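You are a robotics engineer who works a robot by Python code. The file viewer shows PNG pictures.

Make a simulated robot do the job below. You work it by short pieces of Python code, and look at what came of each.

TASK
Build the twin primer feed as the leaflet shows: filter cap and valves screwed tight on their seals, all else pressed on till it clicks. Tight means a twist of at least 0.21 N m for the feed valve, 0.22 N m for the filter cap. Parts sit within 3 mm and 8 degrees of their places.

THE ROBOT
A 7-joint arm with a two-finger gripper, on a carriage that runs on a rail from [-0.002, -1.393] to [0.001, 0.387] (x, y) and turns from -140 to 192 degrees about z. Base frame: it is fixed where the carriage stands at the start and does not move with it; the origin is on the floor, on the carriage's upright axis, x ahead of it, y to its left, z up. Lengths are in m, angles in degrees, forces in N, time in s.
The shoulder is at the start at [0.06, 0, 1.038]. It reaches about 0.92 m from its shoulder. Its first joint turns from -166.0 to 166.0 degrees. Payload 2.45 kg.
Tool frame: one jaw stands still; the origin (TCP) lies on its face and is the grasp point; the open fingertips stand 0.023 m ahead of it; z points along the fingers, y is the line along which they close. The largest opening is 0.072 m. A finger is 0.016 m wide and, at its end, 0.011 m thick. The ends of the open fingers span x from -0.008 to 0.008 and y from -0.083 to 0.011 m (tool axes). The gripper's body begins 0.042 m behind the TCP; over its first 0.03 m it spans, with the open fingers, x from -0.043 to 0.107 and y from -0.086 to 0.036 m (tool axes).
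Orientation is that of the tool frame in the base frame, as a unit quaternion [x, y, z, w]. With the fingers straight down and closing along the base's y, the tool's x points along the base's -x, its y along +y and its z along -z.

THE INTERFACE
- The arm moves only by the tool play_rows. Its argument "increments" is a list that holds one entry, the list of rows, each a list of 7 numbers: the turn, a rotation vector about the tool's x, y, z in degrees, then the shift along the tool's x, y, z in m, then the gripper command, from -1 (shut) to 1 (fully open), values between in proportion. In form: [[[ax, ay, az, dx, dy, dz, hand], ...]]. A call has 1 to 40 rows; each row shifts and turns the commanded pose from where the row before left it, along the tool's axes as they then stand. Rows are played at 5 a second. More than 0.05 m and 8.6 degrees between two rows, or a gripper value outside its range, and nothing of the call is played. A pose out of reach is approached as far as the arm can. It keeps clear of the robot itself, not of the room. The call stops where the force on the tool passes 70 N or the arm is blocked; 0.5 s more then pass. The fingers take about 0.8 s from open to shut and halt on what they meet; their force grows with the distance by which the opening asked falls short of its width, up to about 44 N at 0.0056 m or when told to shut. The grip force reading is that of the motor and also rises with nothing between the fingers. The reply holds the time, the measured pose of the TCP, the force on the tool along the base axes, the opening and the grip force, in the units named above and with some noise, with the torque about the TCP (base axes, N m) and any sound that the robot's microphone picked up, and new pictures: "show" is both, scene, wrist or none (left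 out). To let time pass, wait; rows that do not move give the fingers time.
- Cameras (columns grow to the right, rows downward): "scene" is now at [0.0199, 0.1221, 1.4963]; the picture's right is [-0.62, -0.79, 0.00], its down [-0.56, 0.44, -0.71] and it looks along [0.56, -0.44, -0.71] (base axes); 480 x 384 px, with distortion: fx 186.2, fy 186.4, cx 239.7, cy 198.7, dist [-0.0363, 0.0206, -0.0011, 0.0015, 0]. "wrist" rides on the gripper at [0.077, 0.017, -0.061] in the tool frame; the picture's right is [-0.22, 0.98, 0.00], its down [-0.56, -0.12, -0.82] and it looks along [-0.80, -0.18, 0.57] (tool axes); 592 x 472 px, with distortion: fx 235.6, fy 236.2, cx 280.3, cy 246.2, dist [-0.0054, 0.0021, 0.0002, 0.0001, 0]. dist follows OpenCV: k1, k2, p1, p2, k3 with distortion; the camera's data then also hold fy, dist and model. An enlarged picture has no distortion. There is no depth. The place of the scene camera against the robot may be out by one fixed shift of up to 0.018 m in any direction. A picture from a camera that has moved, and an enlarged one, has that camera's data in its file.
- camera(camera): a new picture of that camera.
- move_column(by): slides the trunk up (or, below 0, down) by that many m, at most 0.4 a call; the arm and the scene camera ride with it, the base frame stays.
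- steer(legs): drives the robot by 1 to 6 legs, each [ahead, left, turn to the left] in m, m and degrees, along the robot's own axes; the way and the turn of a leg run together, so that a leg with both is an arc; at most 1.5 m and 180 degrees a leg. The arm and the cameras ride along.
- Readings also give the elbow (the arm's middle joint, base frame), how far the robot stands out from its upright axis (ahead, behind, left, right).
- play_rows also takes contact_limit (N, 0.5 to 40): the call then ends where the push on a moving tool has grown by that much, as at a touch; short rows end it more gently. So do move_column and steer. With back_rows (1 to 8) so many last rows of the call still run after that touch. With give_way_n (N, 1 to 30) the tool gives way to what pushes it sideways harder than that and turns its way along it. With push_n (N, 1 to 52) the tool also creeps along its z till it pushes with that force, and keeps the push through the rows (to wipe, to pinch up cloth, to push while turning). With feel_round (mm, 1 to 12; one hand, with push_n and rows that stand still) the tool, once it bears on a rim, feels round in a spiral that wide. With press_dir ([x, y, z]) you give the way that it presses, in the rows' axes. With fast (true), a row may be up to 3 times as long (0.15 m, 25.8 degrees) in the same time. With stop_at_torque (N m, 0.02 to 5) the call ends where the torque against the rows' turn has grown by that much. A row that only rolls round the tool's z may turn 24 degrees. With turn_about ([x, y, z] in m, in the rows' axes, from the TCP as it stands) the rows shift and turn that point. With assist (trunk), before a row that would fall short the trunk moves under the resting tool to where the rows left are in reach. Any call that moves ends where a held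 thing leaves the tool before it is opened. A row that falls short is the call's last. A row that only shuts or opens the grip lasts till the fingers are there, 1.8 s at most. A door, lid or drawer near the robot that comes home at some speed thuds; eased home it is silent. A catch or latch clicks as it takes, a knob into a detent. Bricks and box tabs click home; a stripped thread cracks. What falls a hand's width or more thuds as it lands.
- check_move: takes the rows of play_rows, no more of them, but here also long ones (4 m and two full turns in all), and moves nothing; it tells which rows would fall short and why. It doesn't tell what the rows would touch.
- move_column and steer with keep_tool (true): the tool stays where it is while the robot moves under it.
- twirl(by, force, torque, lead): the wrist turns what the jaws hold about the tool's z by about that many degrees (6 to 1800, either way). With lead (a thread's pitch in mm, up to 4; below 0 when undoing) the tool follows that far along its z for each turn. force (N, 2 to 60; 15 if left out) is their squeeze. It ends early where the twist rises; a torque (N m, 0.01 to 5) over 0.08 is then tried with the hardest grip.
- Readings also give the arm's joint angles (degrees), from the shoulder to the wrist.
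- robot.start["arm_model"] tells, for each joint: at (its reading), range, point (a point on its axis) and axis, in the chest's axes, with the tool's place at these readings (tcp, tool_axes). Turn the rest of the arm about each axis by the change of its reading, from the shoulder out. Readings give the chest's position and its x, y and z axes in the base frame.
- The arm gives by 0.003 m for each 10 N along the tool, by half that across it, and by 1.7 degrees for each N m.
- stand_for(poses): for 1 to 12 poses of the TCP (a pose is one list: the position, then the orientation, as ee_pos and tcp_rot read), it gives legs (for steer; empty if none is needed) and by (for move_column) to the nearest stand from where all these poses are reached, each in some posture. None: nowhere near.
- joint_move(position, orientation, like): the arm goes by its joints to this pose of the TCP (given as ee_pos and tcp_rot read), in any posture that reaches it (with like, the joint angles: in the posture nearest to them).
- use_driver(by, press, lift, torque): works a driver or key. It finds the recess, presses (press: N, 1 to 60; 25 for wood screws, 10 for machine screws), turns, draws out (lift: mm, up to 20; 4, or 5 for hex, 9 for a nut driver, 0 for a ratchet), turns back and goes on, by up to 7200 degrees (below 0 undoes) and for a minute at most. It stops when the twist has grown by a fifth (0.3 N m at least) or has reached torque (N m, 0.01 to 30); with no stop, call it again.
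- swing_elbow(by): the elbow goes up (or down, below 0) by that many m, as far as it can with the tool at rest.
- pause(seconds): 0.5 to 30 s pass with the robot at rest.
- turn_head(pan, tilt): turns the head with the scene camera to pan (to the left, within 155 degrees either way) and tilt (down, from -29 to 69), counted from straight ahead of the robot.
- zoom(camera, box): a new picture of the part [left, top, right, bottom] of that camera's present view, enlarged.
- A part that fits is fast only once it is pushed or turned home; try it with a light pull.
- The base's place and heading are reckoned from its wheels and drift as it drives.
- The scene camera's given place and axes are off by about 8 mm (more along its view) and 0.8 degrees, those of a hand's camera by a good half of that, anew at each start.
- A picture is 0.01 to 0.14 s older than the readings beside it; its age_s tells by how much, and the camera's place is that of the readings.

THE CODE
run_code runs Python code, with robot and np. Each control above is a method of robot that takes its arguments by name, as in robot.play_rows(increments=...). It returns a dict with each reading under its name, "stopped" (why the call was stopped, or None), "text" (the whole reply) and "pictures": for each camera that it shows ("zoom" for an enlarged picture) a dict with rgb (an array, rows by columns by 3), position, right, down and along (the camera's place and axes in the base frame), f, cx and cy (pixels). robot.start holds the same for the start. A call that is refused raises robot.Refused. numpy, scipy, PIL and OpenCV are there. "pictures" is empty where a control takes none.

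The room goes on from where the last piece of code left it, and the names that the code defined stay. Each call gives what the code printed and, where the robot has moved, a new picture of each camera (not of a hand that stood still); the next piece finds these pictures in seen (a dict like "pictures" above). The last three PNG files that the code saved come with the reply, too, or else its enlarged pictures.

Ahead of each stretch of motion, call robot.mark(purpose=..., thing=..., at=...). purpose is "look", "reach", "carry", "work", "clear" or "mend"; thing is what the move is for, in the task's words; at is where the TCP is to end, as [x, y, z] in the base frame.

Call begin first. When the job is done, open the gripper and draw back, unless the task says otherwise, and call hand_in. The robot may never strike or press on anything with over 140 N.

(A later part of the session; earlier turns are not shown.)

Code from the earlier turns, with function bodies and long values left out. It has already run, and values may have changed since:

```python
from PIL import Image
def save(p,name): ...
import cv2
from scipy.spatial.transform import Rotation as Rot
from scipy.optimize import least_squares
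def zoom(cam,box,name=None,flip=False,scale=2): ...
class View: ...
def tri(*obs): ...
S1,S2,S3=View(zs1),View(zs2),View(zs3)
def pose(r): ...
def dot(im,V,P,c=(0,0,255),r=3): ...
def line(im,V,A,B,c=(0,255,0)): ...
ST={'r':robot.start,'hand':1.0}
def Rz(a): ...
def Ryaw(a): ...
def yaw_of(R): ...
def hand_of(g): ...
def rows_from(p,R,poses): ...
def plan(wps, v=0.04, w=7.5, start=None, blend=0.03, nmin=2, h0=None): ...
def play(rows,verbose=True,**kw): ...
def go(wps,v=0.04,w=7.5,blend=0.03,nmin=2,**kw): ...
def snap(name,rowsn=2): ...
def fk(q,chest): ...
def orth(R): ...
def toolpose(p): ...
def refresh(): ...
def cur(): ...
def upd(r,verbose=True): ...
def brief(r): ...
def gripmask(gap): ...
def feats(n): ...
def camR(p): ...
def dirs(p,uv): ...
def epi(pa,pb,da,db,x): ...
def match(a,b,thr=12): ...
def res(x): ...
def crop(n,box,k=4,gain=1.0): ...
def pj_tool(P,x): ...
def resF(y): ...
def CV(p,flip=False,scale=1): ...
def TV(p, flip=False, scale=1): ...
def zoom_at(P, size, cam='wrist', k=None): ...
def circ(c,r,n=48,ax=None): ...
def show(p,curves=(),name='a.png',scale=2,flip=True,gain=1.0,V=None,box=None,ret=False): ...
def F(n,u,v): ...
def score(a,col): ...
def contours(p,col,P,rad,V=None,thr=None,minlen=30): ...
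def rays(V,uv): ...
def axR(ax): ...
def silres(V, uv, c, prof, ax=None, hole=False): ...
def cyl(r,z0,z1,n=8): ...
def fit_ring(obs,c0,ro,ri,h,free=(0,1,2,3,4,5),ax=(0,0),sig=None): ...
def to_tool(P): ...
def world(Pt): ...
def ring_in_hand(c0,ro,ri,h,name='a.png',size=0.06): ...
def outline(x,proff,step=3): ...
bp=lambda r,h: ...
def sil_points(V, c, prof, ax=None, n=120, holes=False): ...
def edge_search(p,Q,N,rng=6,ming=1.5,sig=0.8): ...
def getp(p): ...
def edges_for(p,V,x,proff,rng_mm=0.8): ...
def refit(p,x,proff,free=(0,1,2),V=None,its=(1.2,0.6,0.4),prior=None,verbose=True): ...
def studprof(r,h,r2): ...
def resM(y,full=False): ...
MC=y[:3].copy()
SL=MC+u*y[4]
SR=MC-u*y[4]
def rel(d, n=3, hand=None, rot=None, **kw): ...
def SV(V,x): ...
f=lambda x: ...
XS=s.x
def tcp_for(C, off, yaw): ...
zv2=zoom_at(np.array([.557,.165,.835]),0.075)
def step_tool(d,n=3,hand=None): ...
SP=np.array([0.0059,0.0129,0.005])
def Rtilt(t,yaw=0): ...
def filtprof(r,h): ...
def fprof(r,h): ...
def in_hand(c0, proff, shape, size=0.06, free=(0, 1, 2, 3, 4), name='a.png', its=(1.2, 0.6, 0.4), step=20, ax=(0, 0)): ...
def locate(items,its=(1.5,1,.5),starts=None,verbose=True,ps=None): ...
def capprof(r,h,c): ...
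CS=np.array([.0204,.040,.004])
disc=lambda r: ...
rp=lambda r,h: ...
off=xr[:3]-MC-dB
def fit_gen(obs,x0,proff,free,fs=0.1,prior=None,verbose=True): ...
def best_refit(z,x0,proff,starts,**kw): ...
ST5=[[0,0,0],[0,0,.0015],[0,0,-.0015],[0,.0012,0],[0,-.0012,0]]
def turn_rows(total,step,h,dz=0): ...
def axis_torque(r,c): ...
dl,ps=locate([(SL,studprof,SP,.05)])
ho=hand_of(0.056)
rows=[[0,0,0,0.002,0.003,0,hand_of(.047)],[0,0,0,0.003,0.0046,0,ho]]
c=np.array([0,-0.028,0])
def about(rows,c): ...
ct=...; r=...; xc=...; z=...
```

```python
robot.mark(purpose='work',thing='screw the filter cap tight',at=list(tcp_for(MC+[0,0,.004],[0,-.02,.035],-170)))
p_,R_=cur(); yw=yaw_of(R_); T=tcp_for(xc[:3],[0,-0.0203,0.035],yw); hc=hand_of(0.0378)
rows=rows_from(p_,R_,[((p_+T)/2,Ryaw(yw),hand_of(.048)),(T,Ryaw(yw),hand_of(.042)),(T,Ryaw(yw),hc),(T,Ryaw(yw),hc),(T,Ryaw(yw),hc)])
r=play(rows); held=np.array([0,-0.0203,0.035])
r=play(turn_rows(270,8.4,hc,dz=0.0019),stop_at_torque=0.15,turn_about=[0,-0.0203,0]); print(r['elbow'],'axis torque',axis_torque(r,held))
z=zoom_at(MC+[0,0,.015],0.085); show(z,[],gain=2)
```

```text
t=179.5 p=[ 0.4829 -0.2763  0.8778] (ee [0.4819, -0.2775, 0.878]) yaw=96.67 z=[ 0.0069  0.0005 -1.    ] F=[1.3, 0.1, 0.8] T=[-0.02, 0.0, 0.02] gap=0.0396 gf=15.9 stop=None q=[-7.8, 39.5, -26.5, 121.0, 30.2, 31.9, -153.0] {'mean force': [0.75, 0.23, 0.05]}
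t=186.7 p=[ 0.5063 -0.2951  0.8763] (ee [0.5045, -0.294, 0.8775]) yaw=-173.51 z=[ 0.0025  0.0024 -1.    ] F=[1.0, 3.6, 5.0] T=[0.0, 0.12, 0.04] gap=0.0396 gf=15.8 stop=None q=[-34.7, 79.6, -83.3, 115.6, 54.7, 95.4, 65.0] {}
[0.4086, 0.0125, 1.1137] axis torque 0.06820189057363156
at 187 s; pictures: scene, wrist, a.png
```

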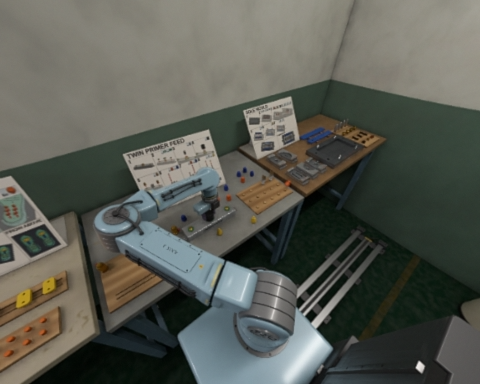

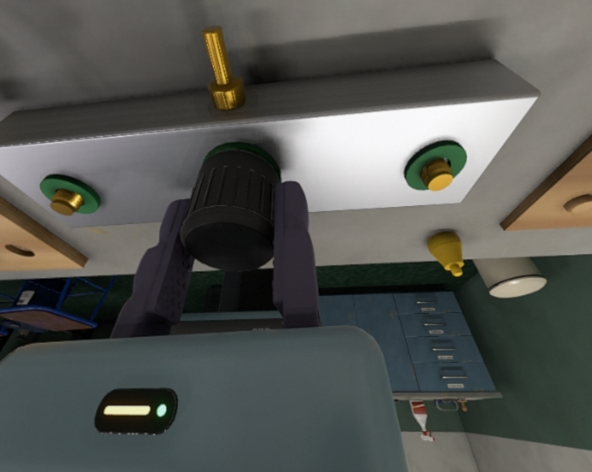

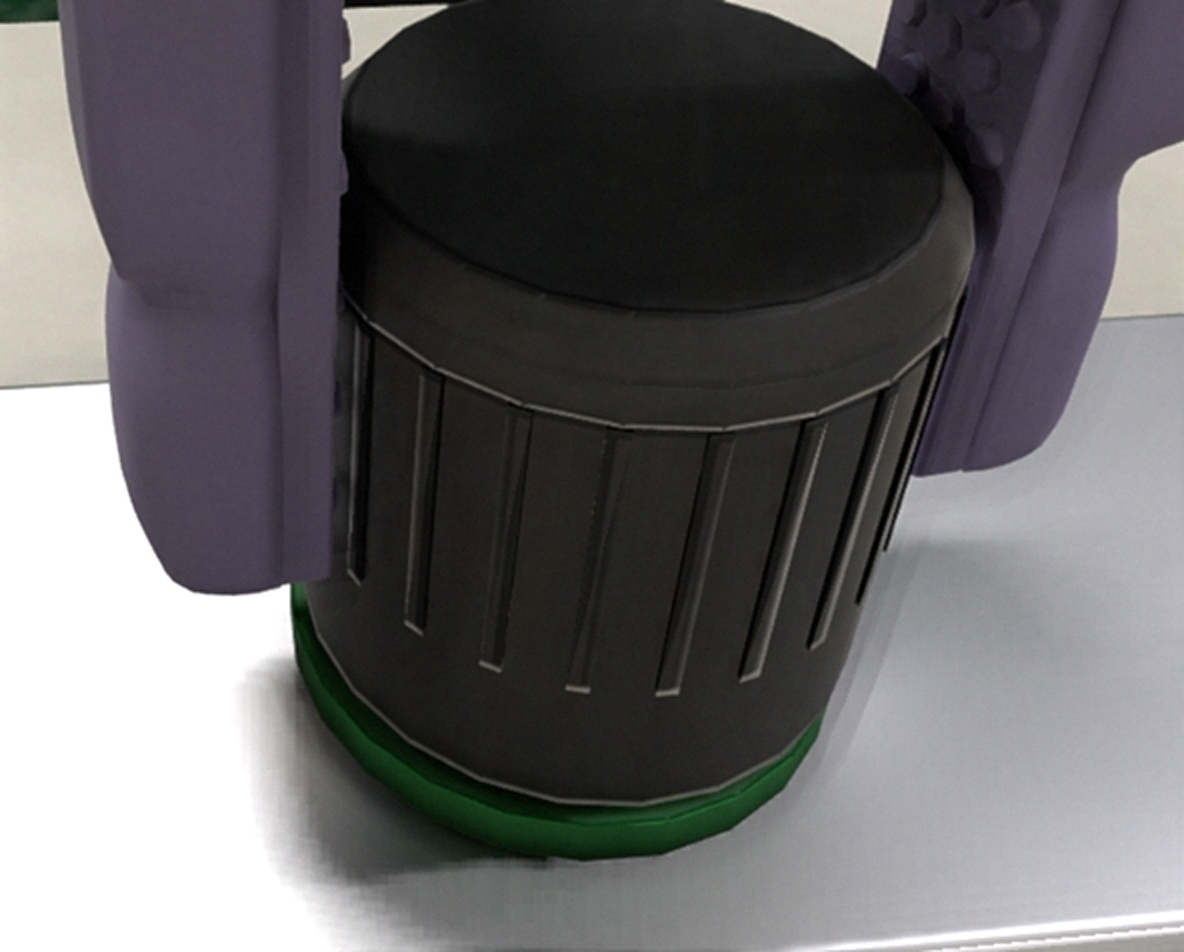

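```python
xc=best_refit(z,np.r_[MC+[0,0,.005],0,0,CS],capprof,ST5,its=(2,1,.5)); ct=to_tool(xc[:3]); print(ct)
dl,ps=locate([(SL,studprof,SP,.05),(SR,studprof,SP,.05)]); print('cap base above manifold',xc[:3]-MC-dl)
z2=zoom_at(MC+[0.012,0,.004],0.05)
xr2=best_refit(z2,np.r_[MC+off+dl,0,0,.0202,.0038],rp,ST5,its=(1,.5,.4)); print(xr2[:3]-MC-dl)
show(z2,[circ(xc[:3],.0204),circ(xr2[:3]+[0,0,.0038],.0202),circ(xr2[:3],.0202)],gain=2)
```

```text
best [ 0.503  -0.275   0.8401  0.      0.      0.0204  0.04    0.004 ] score 50
[-0.0011 -0.0203  0.0362]
shift [-0.0003 -0.0007  0.0005] med 0.081 inl 0.67 score 91
cap base above manifold [-0.0003  0.0004  0.0044]
best [ 0.5046 -0.2761  0.8364  0.      0.      0.0202  0.0038] score 53
[ 0.0013 -0.0007  0.0007]
at 187 s; pictures: a.png
```

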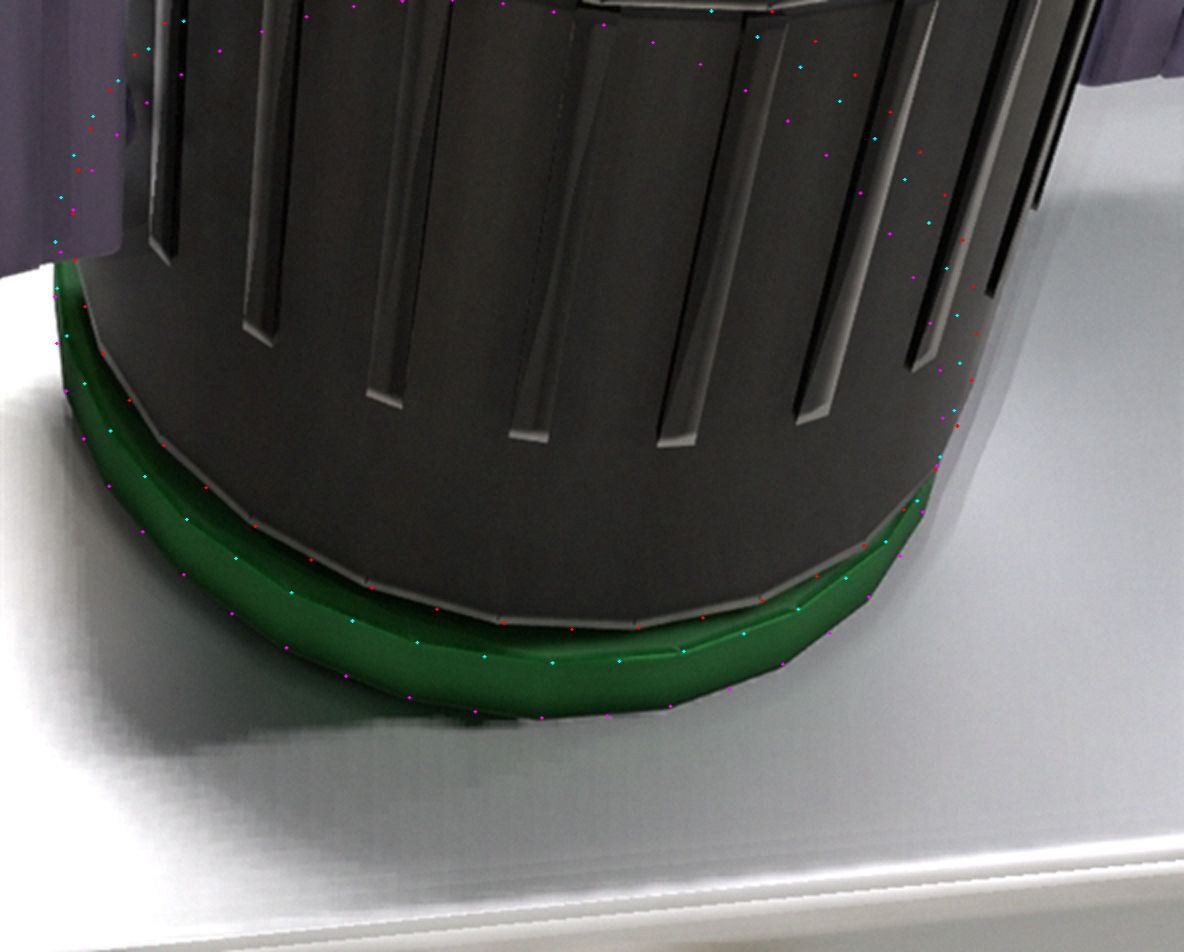

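```python
ho=hand_of(0.052)
r=play([[0,0,0,-0.0005,0.0027,-0.001,hand_of(.046)],[0,0,0,0,0.003,-0.0005,ho]])
r=play(turn_rows(-230,19,ho),fast=True,turn_about=[0,-0.026,0]); print(r['elbow'])
z=zoom_at(MC+[0,0,.025],0.085)
xc=best_refit(z,np.r_[MC+[0,0,.0045],0,0,CS],capprof,ST5,its=(2,1,.5)); ct=to_tool(xc[:3]); print(ct)
p_,R_=cur(); yw=yaw_of(R_); T=tcp_for(xc[:3],[0,-0.0203,0.036],yw); hc=hand_of(0.0378)
if np.linalg.norm(T-p_)<0.01:
    rows=rows_from(p_,R_,[((p_+T)/2,Ryaw(yw),hand_of(.047)),(T,Ryaw(yw),hand_of(.042)),(T,Ryaw(yw),hc),(T,Ryaw(yw),hc),(T,Ryaw(yw),hc)])
    r=play(rows); held=np.array([0,-0.0203,0.036]); print('axis torque',axis_torque(r,held))
    r=play(turn_rows(200,5.3,hc,dz=0.0007),stop_at_torque=0.15,turn_about=[0,-0.0203,0]); print(r['elbow'],'axis torque',axis_torque(r,held))
    z=zoom_at(MC+[0,0,.015],0.085); show(z,[],gain=2)
```

```text
t=187.7 p=[ 0.505  -0.3019  0.8766] (ee [0.5048, -0.301, 0.876]) yaw=-173.26 z=[ 0.0017  0.0022 -1.    ] F=[0.2, -0.5, 0.6] T=[-0.04, -0.02, -0.01] gap=0.0521 gf=0.0 stop=None q=[-33.9, 79.4, -83.9, 115.4, 53.9, 96.1, 63.8] {}
t=190.9 p=[ 0.4797 -0.2615  0.8767] (ee [0.4785, -0.2602, 0.8767]) yaw=56.83 z=[ 0.0062  0.0016 -1.    ] F=[-0.8, 0.5, -0.2] T=[-0.01, -0.03, -0.03] gap=0.0521 gf=0.1 stop=None q=[-17.3, 42.1, -36.5, 122.2, 40.7, 36.5, -123.2] {}
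[0.3477, -0.1178, 1.3182]
best [ 0.5033 -0.2749  0.8411  0.      0.      0.0204  0.04    0.004 ] score 67
[-0.0016 -0.0269  0.0357]
t=192.3 p=[ 0.4867 -0.2628  0.8761] (ee [0.4862, -0.2627, 0.8773]) yaw=56.67 z=[-0.0027 -0.0044 -1.    ] F=[0.4, -0.8, -0.3] T=[0.01, -0.03, 0.03] gap=0.0391 gf=11.9 stop=None q=[-18.1, 43.4, -38.0, 120.6, 40.1, 38.5, -123.1] {'mean force': [-0.86, -0.03, 0.48]}
axis torque 0.03896815552617598
t=199.7 p=[ 0.5214 -0.2816  0.8754] (ee [0.5206, -0.28, 0.8752]) yaw=-107.94 z=[-0.0005  0.0008 -1.    ] F=[-0.8, 0.3, 0.3] T=[0.04, 0.02, -0.06] gap=0.0391 gf=11.4 stop=stopped in row 33: the torque grew by the amount asked; the commanded pose is now the measured one q=[-33.9, 69.9, -73.9, 113.0, 53.6, 80.5, 11.4] {'stopped in row 33': 'the torque grew by the amount asked; the commanded pose is now the measured one'}
[0.4019, 0.0003, 1.1674] axis torque -0.05922572020274551
at 200 s; pictures: scene, wrist, a.png
```

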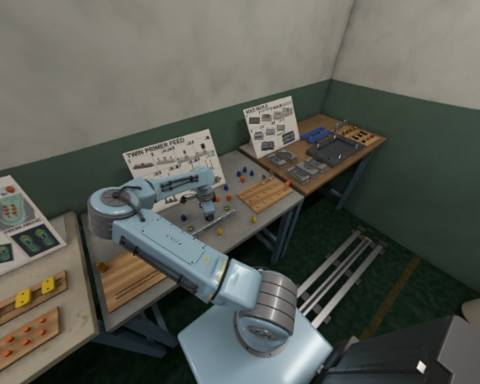

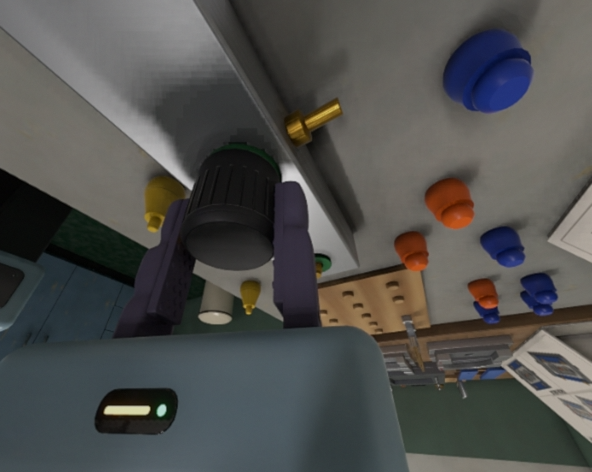

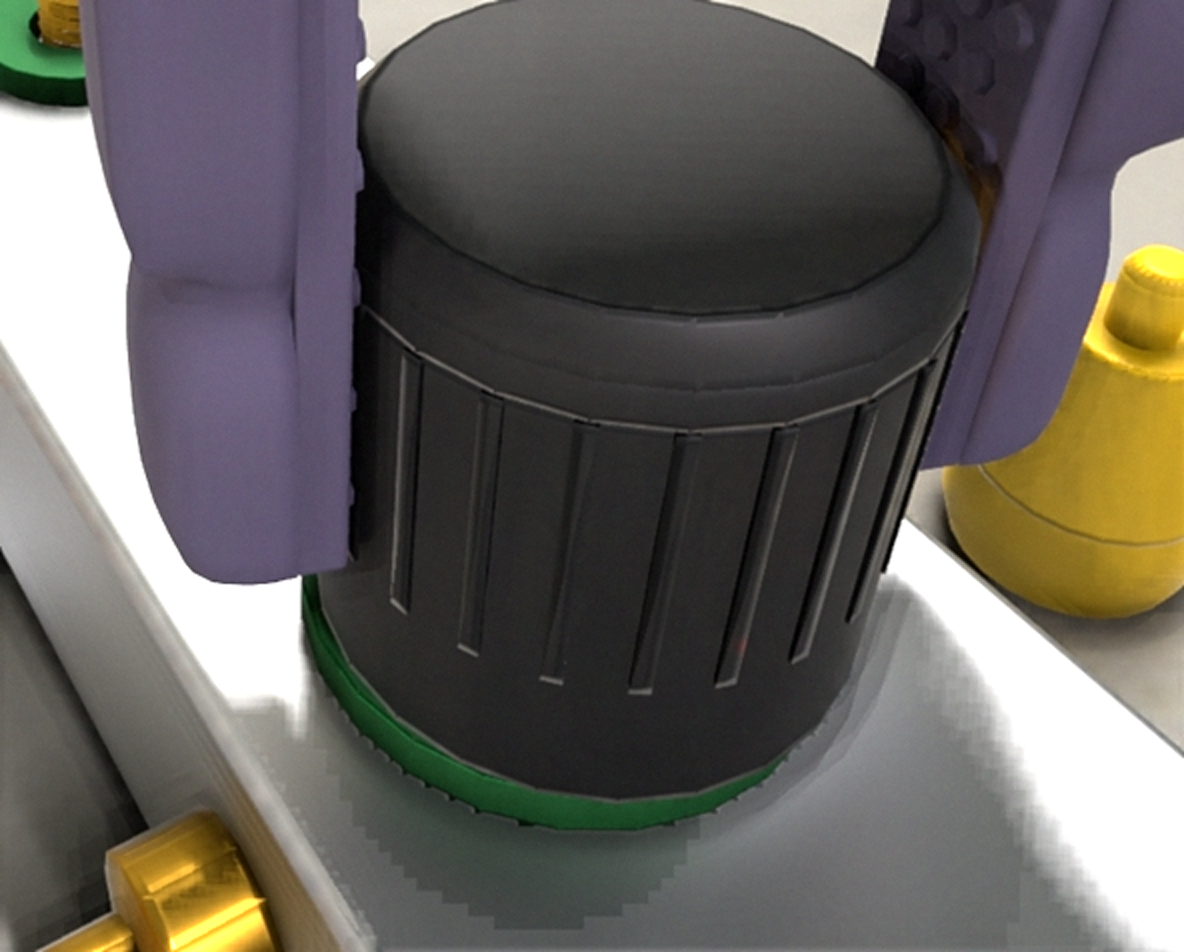

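```python
hc=hand_of(0.0335)
r=play([[0,0,0,0,0,0,hc]]*2); print('axis torque',axis_torque(r,held))
for i in range(10):
    r=play([[0,0,1.5,0,0,0,hc],[0,0,1.5,0,0,0,hc]],stop_at_torque=0.3,turn_about=[0,-0.0198,0]); tq=axis_torque(r,held); print('axis torque',round(tq,3))
    if tq>0.22 or r['stopped']: break
```

```text
t=200.5 p=[ 0.5212 -0.2814  0.8754] (ee [0.5204, -0.2799, 0.8752]) yaw=-107.93 z=[-0.0006  0.0011 -1.    ] F=[-1.7, 0.9, -0.8] T=[-0.01, 0.03, -0.02] gap=0.039 gf=41.6 stop=None q=[-34.0, 69.9, -73.9, 113.0, 53.6, 80.5, 11.4] {'mean force': [-0.79, 0.29, -0.11]}
axis torque -0.013292719319367116
t=201.2 p=[ 0.5215 -0.2818  0.8745] (ee [0.5217, -0.2809, 0.8749]) yaw=-110.37 z=[ 0.0004 -0.0002 -1.    ] F=[1.0, -0.9, 0.3] T=[0.03, 0.01, 0.17] gap=0.039 gf=41.9 stop=None q=[-34.0, 70.2, -74.2, 113.1, 53.6, 80.9, 13.4] {}
axis torque 0.16
t=202.0 p=[ 0.5204 -0.2829  0.8757] (ee [0.5203, -0.2823, 0.8757]) yaw=-113.33 z=[-0.0012  0.0011 -1.    ] F=[-1.8, -0.8, 2.0] T=[0.04, -0.01, 0.16] gap=0.039 gf=41.2 stop=None q=[-34.0, 70.6, -74.7, 113.1, 53.7, 81.6, 15.9] {}
axis torque 0.131
t=202.7 p=[ 0.5204 -0.2831  0.8755] (ee [0.5205, -0.2821, 0.8756]) yaw=-116.17 z=[-0.0007 -0.     -1.    ] F=[-3.4, 0.1, 0.3] T=[-0.07, -0.08, 0.32] gap=0.039 gf=41.4 stop=None q=[-34.0, 70.9, -75.0, 113.1, 53.7, 82.2, 18.2] {}
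axis torque 0.291
at 203 s; pictures: scene, wrist
```

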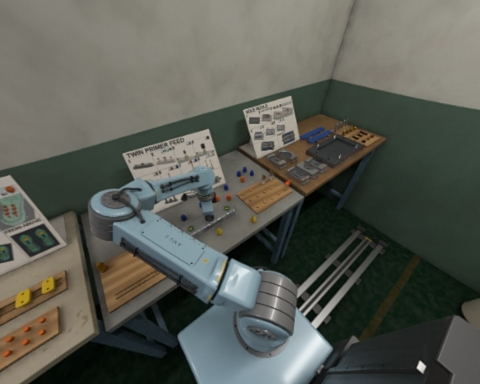

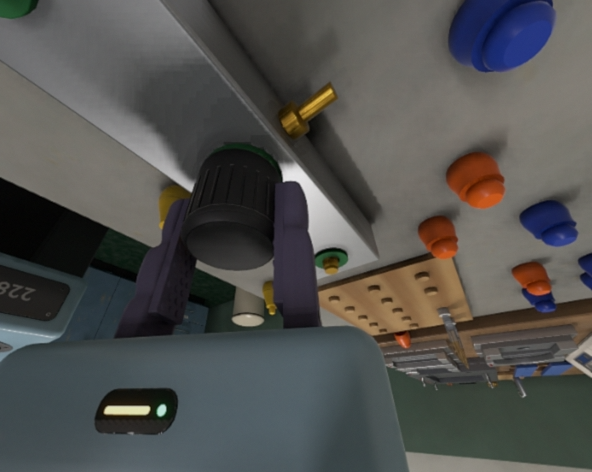

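```python
def hold_torque(c,n=3):
    out=[]
    for i in range(n):
        r=robot.pause(seconds=0.5); ST['r']=r; out.append(axis_torque(r,c))
    upd(r,False); print('held torque',np.round(out,3),np.mean(out).round(3),r['wrist_force']); return np.mean(out)
tq=hold_torque(held)
```

```text
held torque [0.242 0.209 0.142] 0.198 [-5.3, 0.5, 1.2]
at 204 s; pictures: scene, wrist
```

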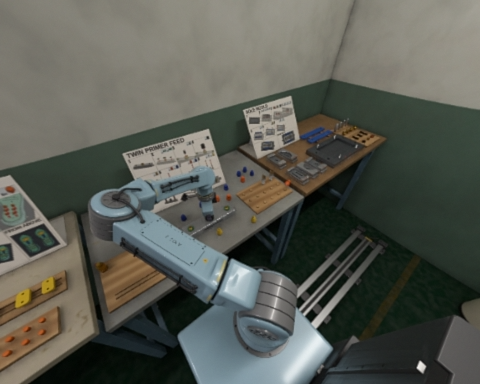

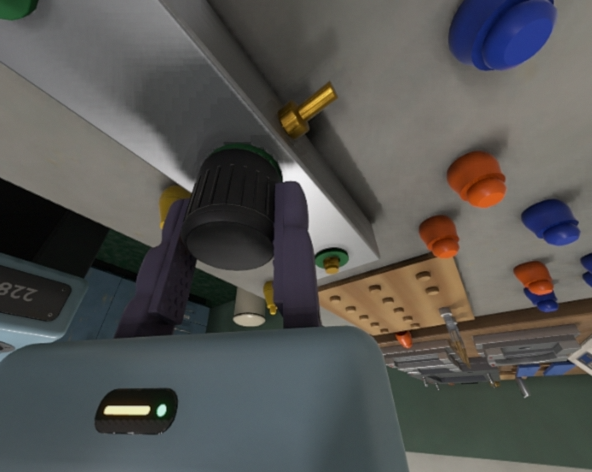

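```python
r=play([[0,0,1.5,0,0,0,hc]]*3,stop_at_torque=0.22,turn_about=[0,-0.0198,0]); tq=axis_torque(r,held); print('axis torque',round(tq,3))
z=zoom_at(MC+[0,0,.015],0.085); show(z,[],gain=2)
```

```text
t=205.1 p=[ 0.521  -0.2838  0.875 ] (ee [0.5201, -0.2831, 0.8751]) yaw=-118.52 z=[-0.0018  0.0012 -1.    ] F=[0.5, 0.6, 0.2] T=[0.19, 0.65, -0.22] gap=0.039 gf=41.5 stop=stopped in row 3: the torque grew by the amount asked; the commanded pose is now the measured one q=[-34.0, 71.2, -75.3, 113.2, 53.8, 82.6, 20.3] {'stopped in row 3': 'the torque grew by the amount asked; the commanded pose is now the measured one'}
axis torque -0.204
at 205 s; pictures: scene, wrist, a.png
```

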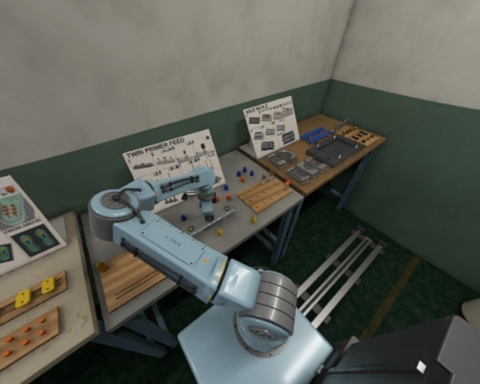

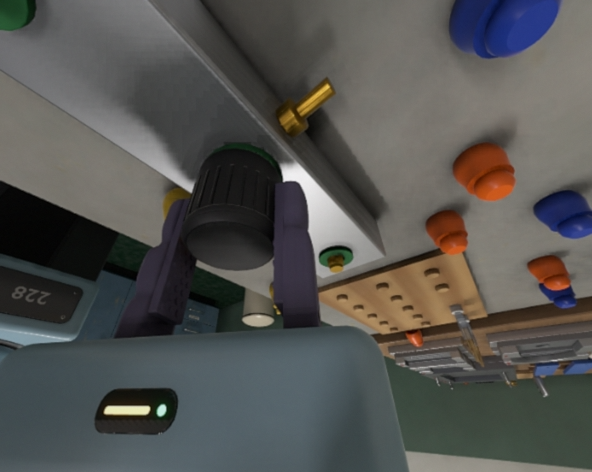

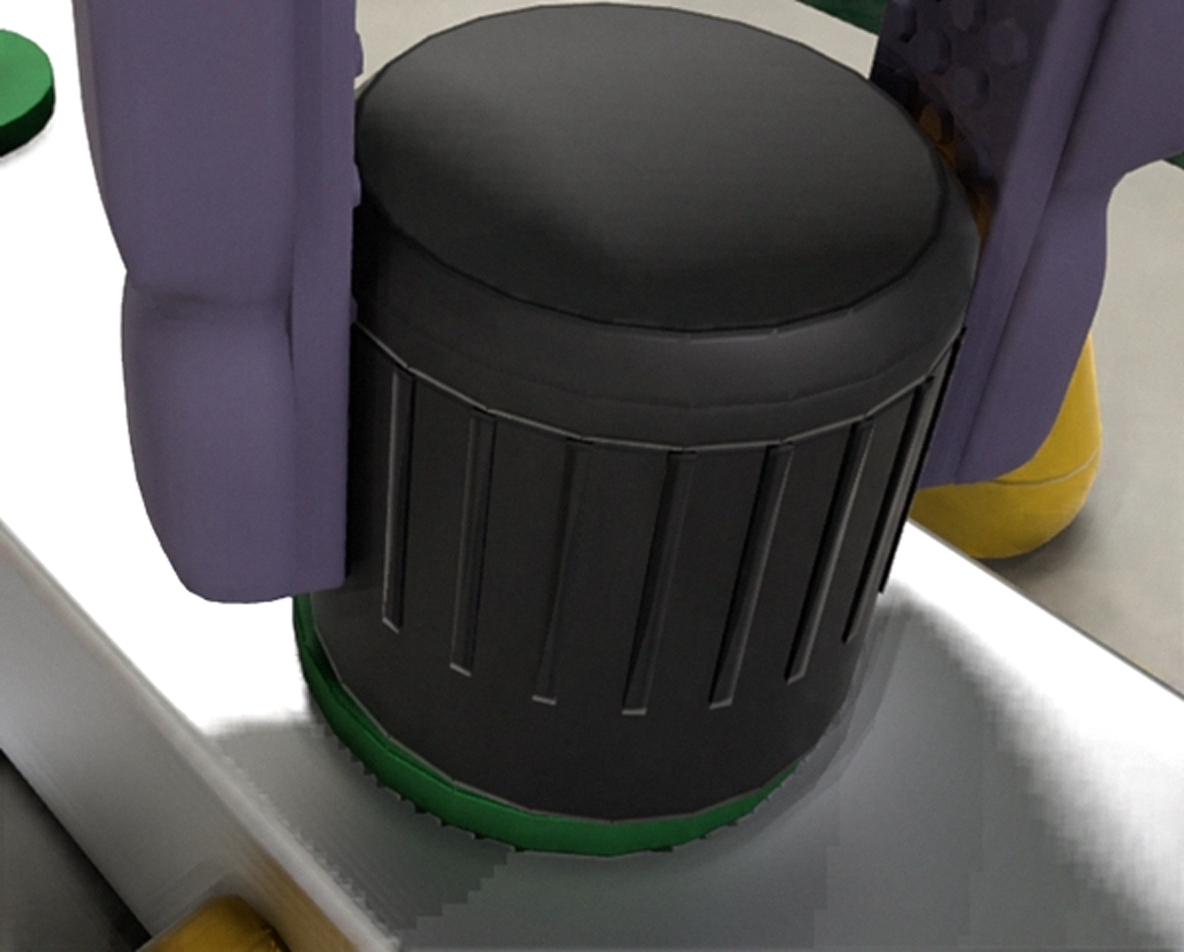

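```python
r=play([[0,0,0.6,0,0,0,hc],[0,0,0.6,0,0,0,hc]],turn_about=[0,-0.0198,0]); tq=axis_torque(r,held); print('axis torque',round(tq,3))
```

```text
t=205.6 p=[ 0.521  -0.2837  0.875 ] (ee [0.5201, -0.283, 0.8751]) yaw=-118.46 z=[-0.0017  0.0011 -1.    ] F=[1.4, -0.2, 0.8] T=[0.24, 0.82, 0.26] gap=0.039 gf=40.8 stop=None q=[-34.0, 71.2, -75.3, 113.2, 53.8, 82.5, 20.3] {}
axis torque 0.27
at 206 s; pictures: scene, wrist
```

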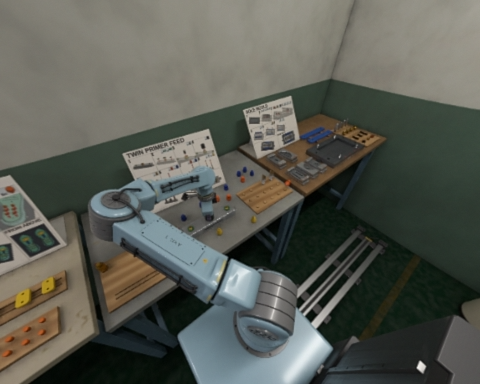

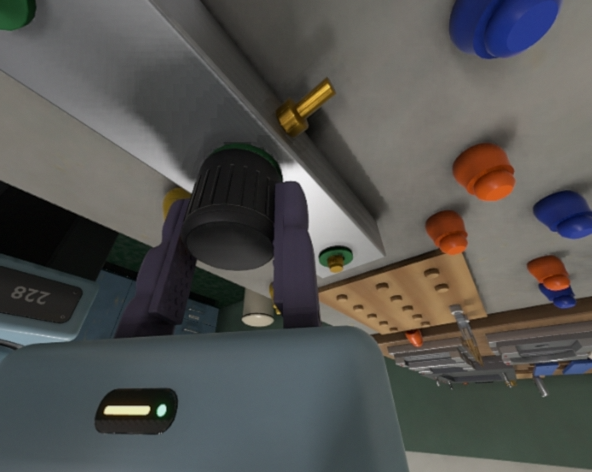

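```python
def ballpts(zc,rb,z0,z1,n=12):
    z=np.linspace(z0,z1,n); return np.c_[np.sqrt(np.maximum(rb**2-(z-zc)**2,1e-8)),z]
def valveprof(r,h1,ch,zc,rb,ht):
    return np.r_[cyl(r,0.0095,h1-ch,10),[[r-ch,h1]],ballpts(zc,rb,h1+.0002,ht)]
VS=np.array([.0138,.0315,.002,.0365,.0092,.0432])
xv=np.r_[.557,.166,.812,0,0,VS]
views=[zv2,'s7','s11']
print('top v2',tri(F('s6',732,132),F('s11',681,81)))
xv[:2]=tri(F('s6',732,132),F('s11',681,81))[0][:2]
x1=np.r_[.5563,-.1229,.8003,0,0,VS]
for rg in(2,1.2,.6,.5):
    ob=[(CV(n),edges_for(n,CV(n),xv,valveprof,rg)) for n in views]
    xv=fit_gen(ob,xv,valveprof,(0,1,5,6,7,8,9,10))
x1[5:]=xv[5:]
for rg in(2,1.2,.6,.5):
    ob1=[(CV(n),edges_for(n,CV(n),x1,valveprof,rg)) for n in('s1','s2','s5','s9','s12')]
    x1=fit_gen(ob1,x1,valveprof,(0,1,2))
show(zv2,outline(xv,valveprof,3),gain=1.5)
ims=[]
for n in('s2','s5','s9'):
    q=CV(n).proj(x1[:3]+[0,0,.02])[0]; w=130
    ims.append(cv2.resize(show(n,outline(x1,valveprof,9),box=(q[0]-w,q[1]-w,q[0]+w,q[1]+w),scale=3,gain=1.5,ret=True),(600,600)))
Image.fromarray(np.hstack(ims)).save('b.png')
```

```text
top v2 (array([0.5566, 0.167 , 0.8566]), array([0.0012, 0.0012]))
fit [0.5582 0.1686 0.812  0.     0.     0.0139 0.0315 0.0015 0.0374 0.0093 0.0432] med res mm 0.346 inl 0.3 score 69
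fit [0.5593 0.1691 0.812  0.     0.     0.0141 0.0311 0.0008 0.0371 0.0095 0.0431] med res mm 0.22 inl 0.39 score 93
fit [0.5593 0.1692 0.812  0.     0.     0.014  0.0308 0.0003 0.0367 0.0096 0.0432] med res mm 0.17 inl 0.45 score 94
fit [0.5595 0.1692 0.812  0.     0.     0.0141 0.0307 0.     0.0367 0.0097 0.0431] med res mm 0.15 inl 0.5 score 104
fit [ 0.5562 -0.1224  0.7996  0.      0.      0.0141  0.0307  0.      0.0367  0.0097  0.0431] med res mm 0.437 inl 0.2 score 83
fit [ 0.5562 -0.1224  0.7995  0.      0.      0.0141  0.0307  0.      0.0367  0.0097  0.0431] med res mm 0.361 inl 0.24 score 89
fit [ 0.5563 -0.1224  0.7995  0.      0.      0.0141  0.0307  0.      0.0367  0.0097  0.0431] med res mm 0.233 inl 0.35 score 115
fit [ 0.5563 -0.1224  0.7995  0.      0.      0.0141  0.0307  0.      0.0367  0.0097  0.0431] med res mm 0.23 inl 0.34 score 115
at 206 s; pictures: a.png, b.png
```

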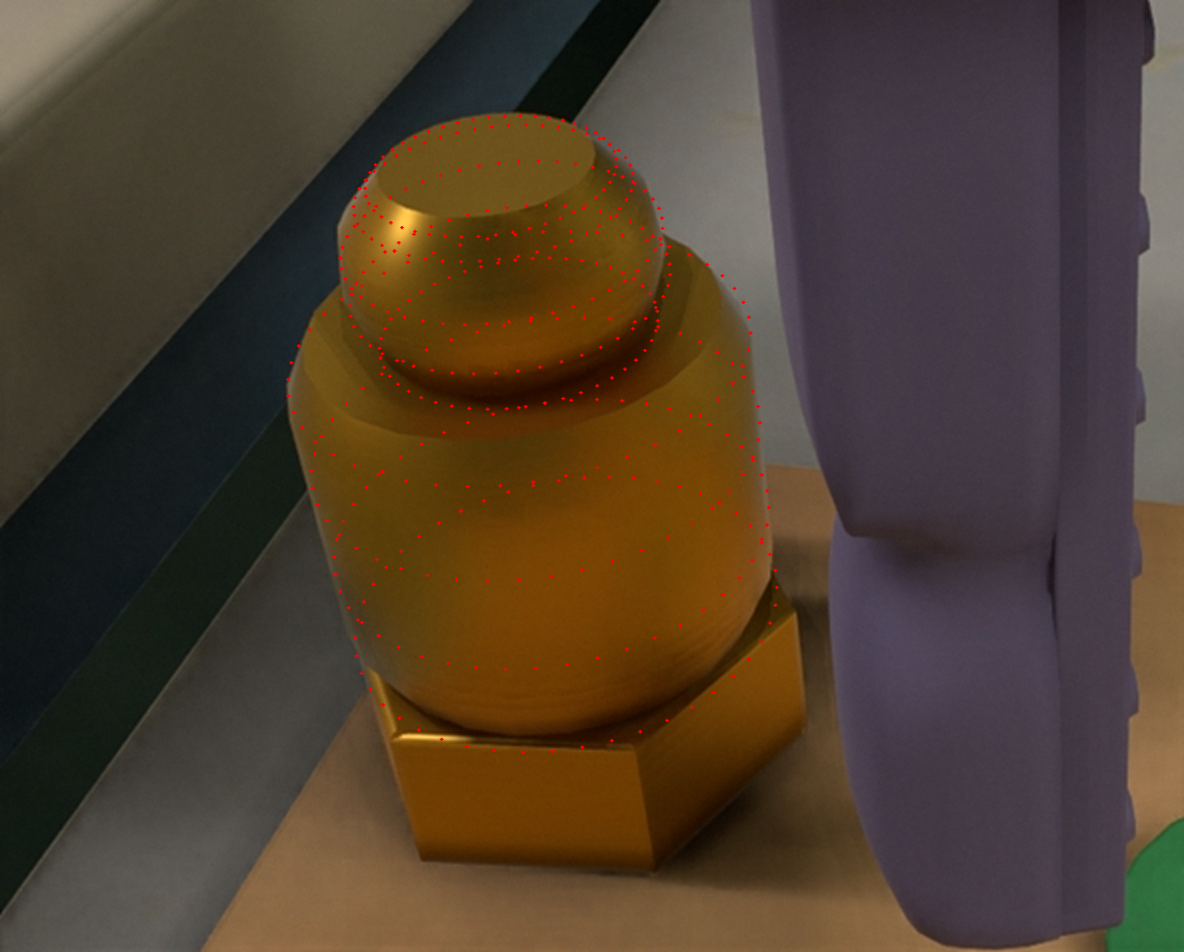

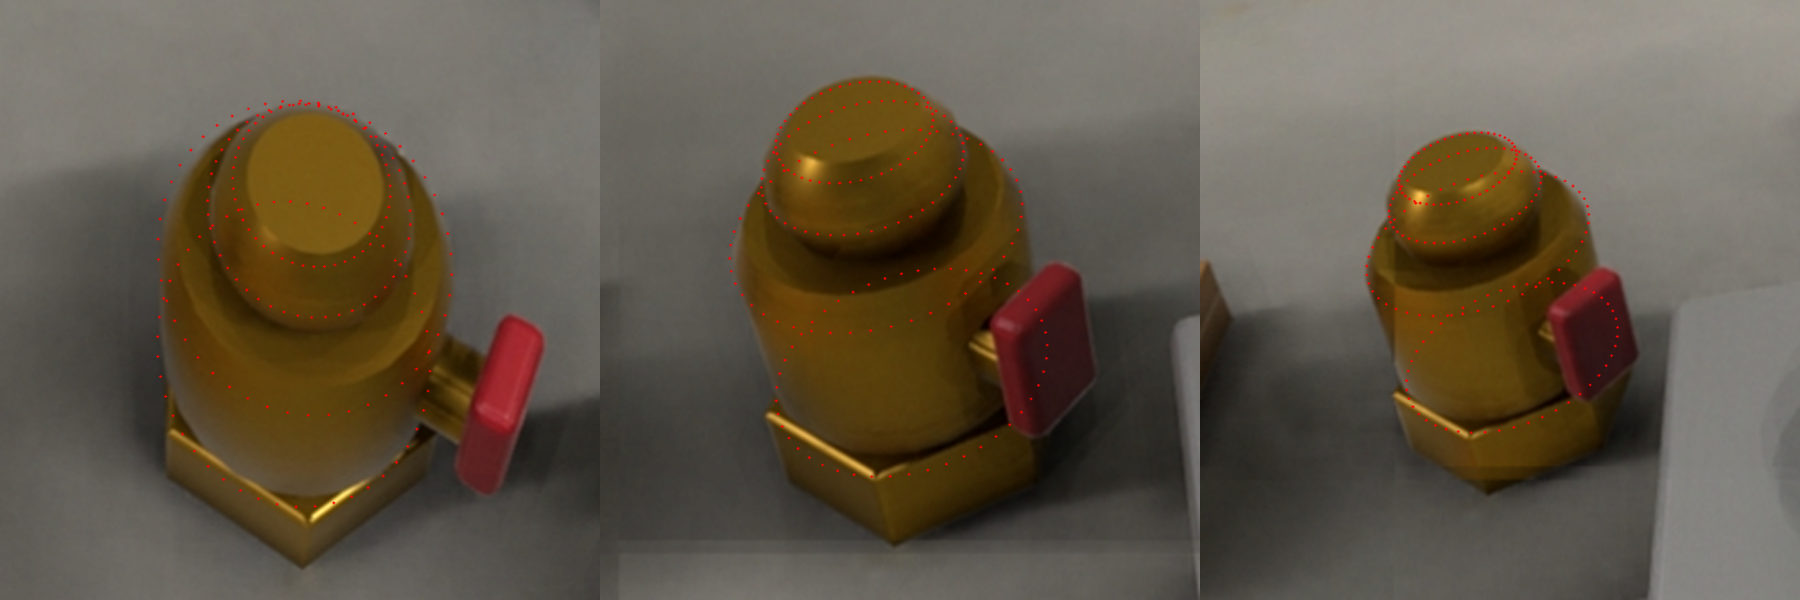

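```python
V=CV(zv2,True,2); zb=0.8130
Pq=np.array([V.atz(*u,zb) for u in((421,860),(654,870),(806,728))]); cen=Pq[0]+Pq[2]-Pq[1]; print(Pq,cen,np.linalg.norm(Pq-cen,axis=1),np.linalg.norm(np.diff(Pq,axis=0),axis=1))
print('corner angles',np.degrees(np.arctan2(*(Pq-cen)[:,1::-1].T)))
def closest(V,u,c):
    d=V.ray(*u); t=((c-V.o)[:2]@d[:2])/(d[:2]@d[:2]); P=V.o+t*d; return round(np.linalg.norm((P-c)[:2]),4),round(P[2]-c[2],4)
for nme,u in dict(topL=(378,180),topR=(596,152),ballL=(338,236),ballR=(664,240),ballR2=(652,195),shL=(315,312),shR=(720,272),chL=(288,385),chR=(751,330),lowR=(773,570)).items(): print(nme,closest(V,u,cen))
def circ_fit(V,us,c):
    f=lambda y:[np.linalg.norm((V.atz(*u,c[2]+y[1])-c)[:2])-y[0] for u in us]
    s=least_squares(f,[.01,.035],x_scale=.001); return s.x.round(4),np.round(s.fun,4)
print('flat',circ_fit(V,[(378,180),(596,152),(470,217),(510,114),(420,209),(550,201)],cen))
print('shoulder',circ_fit(V,[(310,340),(345,408),(460,437),(600,418),(690,365),(724,295)],cen))
print('hex top',[closest(V,u,P) for u,P in zip(((395,738),(637,747),(797,613)),Pq)])
# handle of valve 1
for nme,o in dict(topfar=(F('s2',1094,667),F('s5',786,349),F('s9',685,381)),topnear=(F('s2',1075,708),F('s5',760,374),F('s9',664,402)),botnear=(F('s2',1076,741),F('s5',774,423),F('s9',673,438))).items():
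    P,e=tri(*o); d=P-x1[:3]; print(nme,d,np.hypot(*d[:2]),np.degrees(np.arctan2(d[1],d[0])),e)
V2=CV('s2'); Pq1=np.array([V2.atz(1775-u,941-v,.8) for u,v in((936,727),(995,772),(1050,732))]); c1=Pq1[0]+Pq1[2]-Pq1[1]; print(c1,np.degrees(np.arctan2(*(Pq1-c1)[:,1::-1].T)))
print('v2 handle',SV(S1,XS).atz(66,180,.838)-cen)
```

```text
[[0.5432 0.1747 0.813 ]
 [0.5445 0.1595 0.813 ]
 [0.5584 0.153  0.813 ]] [0.5571 0.1681 0.813 ] [0.0153 0.0152 0.0152] [0.0152 0.0153]
corner angles [ 154.7714 -145.5944  -85.0343]
topL (np.float64(0.0062), np.float64(0.0443))
topR (np.float64(0.006), np.float64(0.0441))
ballL (np.float64(0.0089), np.float64(0.0413))
ballR (np.float64(0.0093), np.float64(0.0378))
ballR2 (np.float64(0.0089), np.float64(0.0409))
shL (np.float64(0.0111), np.float64(0.0368))
shR (np.float64(0.0123), np.float64(0.0353))
chL (np.float64(0.0135), np.float64(0.0325))
chR (np.float64(0.0138), np.float64(0.031))
lowR (np.float64(0.0136), np.float64(0.0115))
flat (array([0.006 , 0.0442]), array([ 0.0001,  0.    ,  0.    , -0.    , -0.0002,  0.0001]))
shoulder (array([0.0122, 0.0335]), array([-0.0002, -0.0001, -0.0002,  0.0001,  0.0001,  0.0002]))
hex top [(np.float64(0.0003), np.float64(0.0108)), (np.float64(0.0002), np.float64(0.011)), (np.float64(0.0002), np.float64(0.0106))]
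topfar [-0.0116 -0.0182  0.0323] 0.02161435737856817 -122.46326383633573 [0.0001 0.0001 0.0002]
topnear [-0.017  -0.0122  0.0306] 0.02091311664138714 -144.15286563918735 [0.0004 0.0007 0.0004]
botnear [-0.0191 -0.0132  0.0175] 0.023157904672194203 -145.390615436513 [0.0001 0.0006 0.0006]
[ 0.5564 -0.123   0.8   ] [ 107.1962  167.042  -135.2476]
v2 handle [0.0169 0.0104 0.025 ]
at 206 s; pictures: none, as the robot has not moved
```

```python
def valveprof(r,h1,h2,zc,rb,ht):
    return np.r_[cyl(r,0.0112,h1,10),[[r-.0013,h2]],ballpts(zc,rb,h2+.0002,zc+.003,7),[[.0075,ht-.0012],[.006,ht]]]
VS=np.array([.0136,.031,.0335,.038,.0093,.0442])
robot.mark(purpose='clear',thing='filter cap',at=list(cur()[0]+[0,0,.05]))
r=play([[0,0,0,0,0.002,0,hand_of(.045)],[0,0,0,0,0.003,0,hand_of(.052)]])
V1=np.array([.5566,-.1225,.8003])
T=tcp_for(V1+[0,0,0.0442+0.010],[0,-0.018,0.023],46)
robot.mark(purpose='reach',thing='first feed valve',at=list(T-[0,0,.041]))
p_,R_=cur()
rows=plan([(p_+[0,0,0.05],None),((p_+T)/2*[1,1,0]+[0,0,.93],Ryaw(-36),hand_of(.046)),(T+[0,0,0.035],Ryaw(46),hand_of(.04)),(T,Ryaw(46))],blend=0.02,w=16,v=0.04)
r=play(rows,fast=True); print(r['elbow'])
z=zoom_at(V1+[0,0,.022],0.08)
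xv=best_refit(z,np.r_[V1,0,0,VS],valveprof,ST5,its=(2,1,.5)); print(to_tool(xv[:3]))
def hexpts(c,ang,r=.01525): 
    a=np.radians(ang+np.arange(6)*60); P=np.c_[np.cos(a),np.sin(a),np.zeros(6)]*r+c
    return np.vstack([np.linspace(P[i],P[(i+1)%6],10) for i in range(6)])
show(z,outline(xv,valveprof,9)+[hexpts(xv[:3],-134),hexpts(xv[:3]+[0,0,.0108],-134)],gain=1.3)
```

```text
t=206.5 p=[ 0.5248 -0.2883  0.8748] (ee [0.5244, -0.2873, 0.8755]) yaw=-119.33 z=[-0.0001  0.0016 -1.    ] F=[-0.3, -0.5, 0.5] T=[0.01, 0.04, 0.01] gap=0.0517 gf=0.1 stop=None q=[-33.3, 71.4, -75.3, 112.1, 53.5, 82.9, 21.4] {}
t=210.0 p=[ 0.5428 -0.1077  0.8775] (ee [0.5421, -0.1076, 0.8776]) yaw=46.00 z=[-0.0006 -0.0032 -1.    ] F=[0.0, -0.7, -0.6] T=[0.03, -0.03, -0.02] gap=0.0399 gf=0.0 stop=None q=[-35.4, 47.3, -37.5, 109.5, 33.0, 45.3, -87.6] {}
[0.3347, -0.0166, 1.2915]
best [ 0.5554 -0.1222  0.8011  0.      0.      0.0136  0.031   0.0335  0.038   0.0093  0.0442] score 48
[ 0.0015 -0.0191  0.0765]
at 210 s; pictures: scene, wrist, a.png
```

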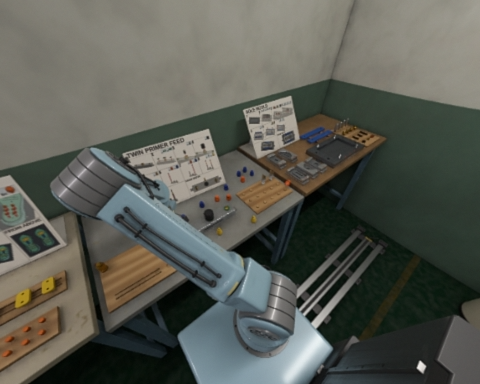

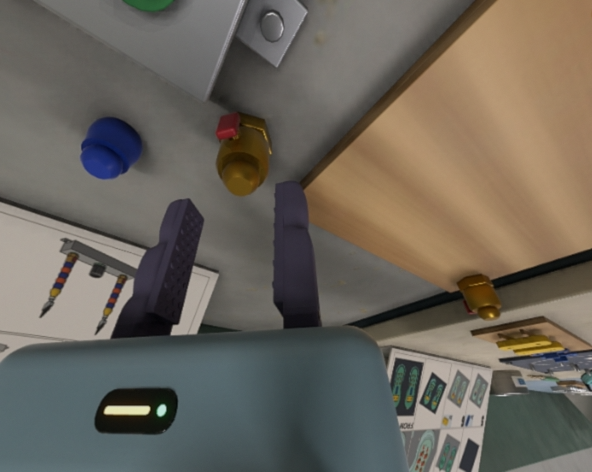

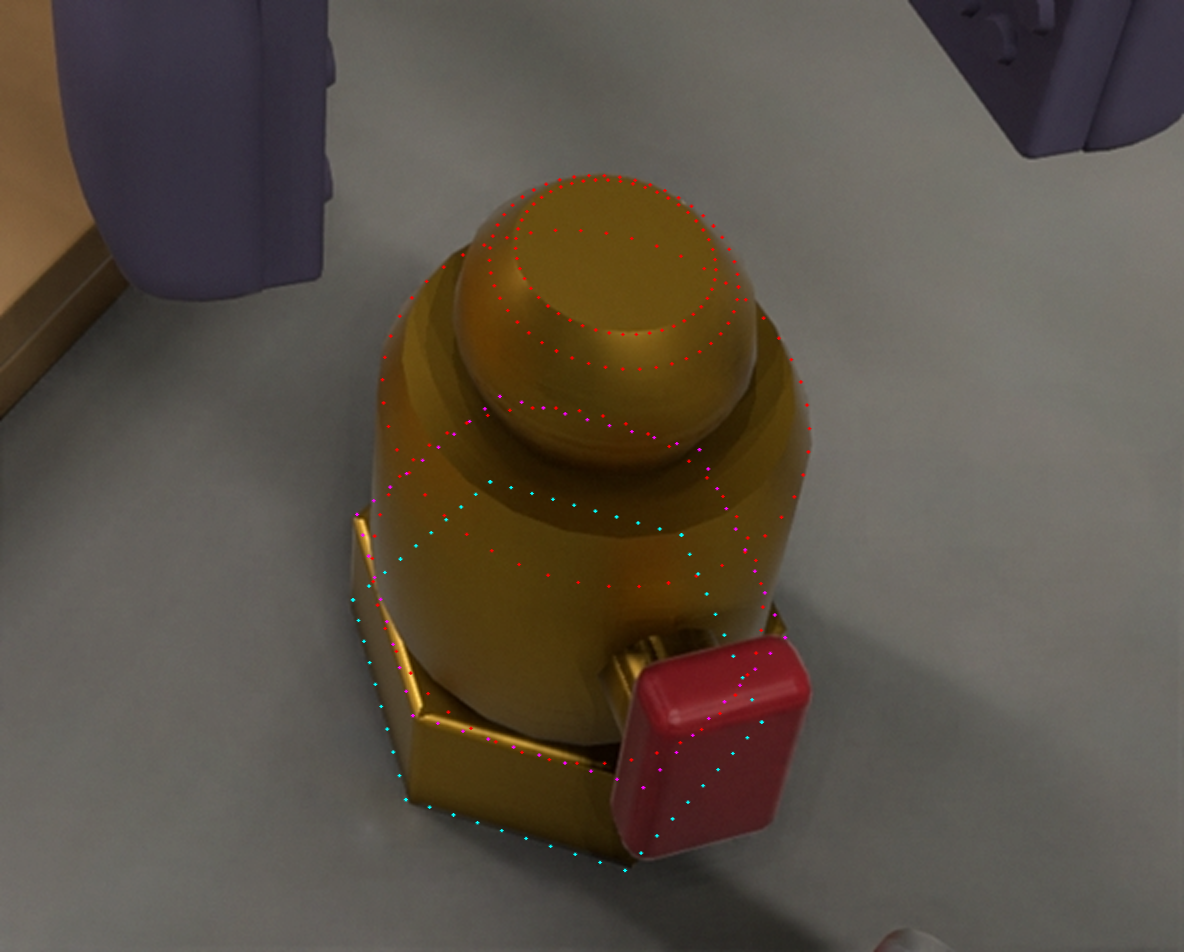

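```python
p_,R_=cur(); T=tcp_for(xv[:3],[0,-0.0168,0.036],46)
r=play(rows_from(p_,R_,[(T+[0,0,dz]+(p_-T)*[k,k,0],Ryaw(46),hand_of(g)) for dz,k,g in((.034,.5,.039),(.020,0,.037),(.007,0,.036),(0,0,.036))]))
z=zoom_at(V1+[0,0,.022],0.08)
xv=best_refit(z,xv,valveprof,ST5,its=(2,1,.5)); ct=to_tool(xv[:3]); print(ct)
show(z,outline(xv,valveprof,9)+[hexpts(xv[:3],-134),hexpts(xv[:3]+[0,0,.0108],-134)],gain=1.3)
```

```text
t=211.3 p=[ 0.5432 -0.1114  0.8336] (ee [0.5415, -0.1102, 0.8358]) yaw=45.96 z=[-0.004  -0.0022 -1.    ] F=[-0.7, 0.8, 0.1] T=[-0.01, 0.0, -0.03] gap=0.0361 gf=0.0 stop=None q=[-32.1, 51.2, -33.1, 109.3, 37.8, 40.4, -89.4] {}
best [ 0.5553 -0.1232  0.7983  0.      0.      0.0136  0.031   0.0335  0.038   0.0093  0.0442] score 51
[-0.0001 -0.0169  0.0353]
at 211 s; pictures: scene, wrist, a.png
```

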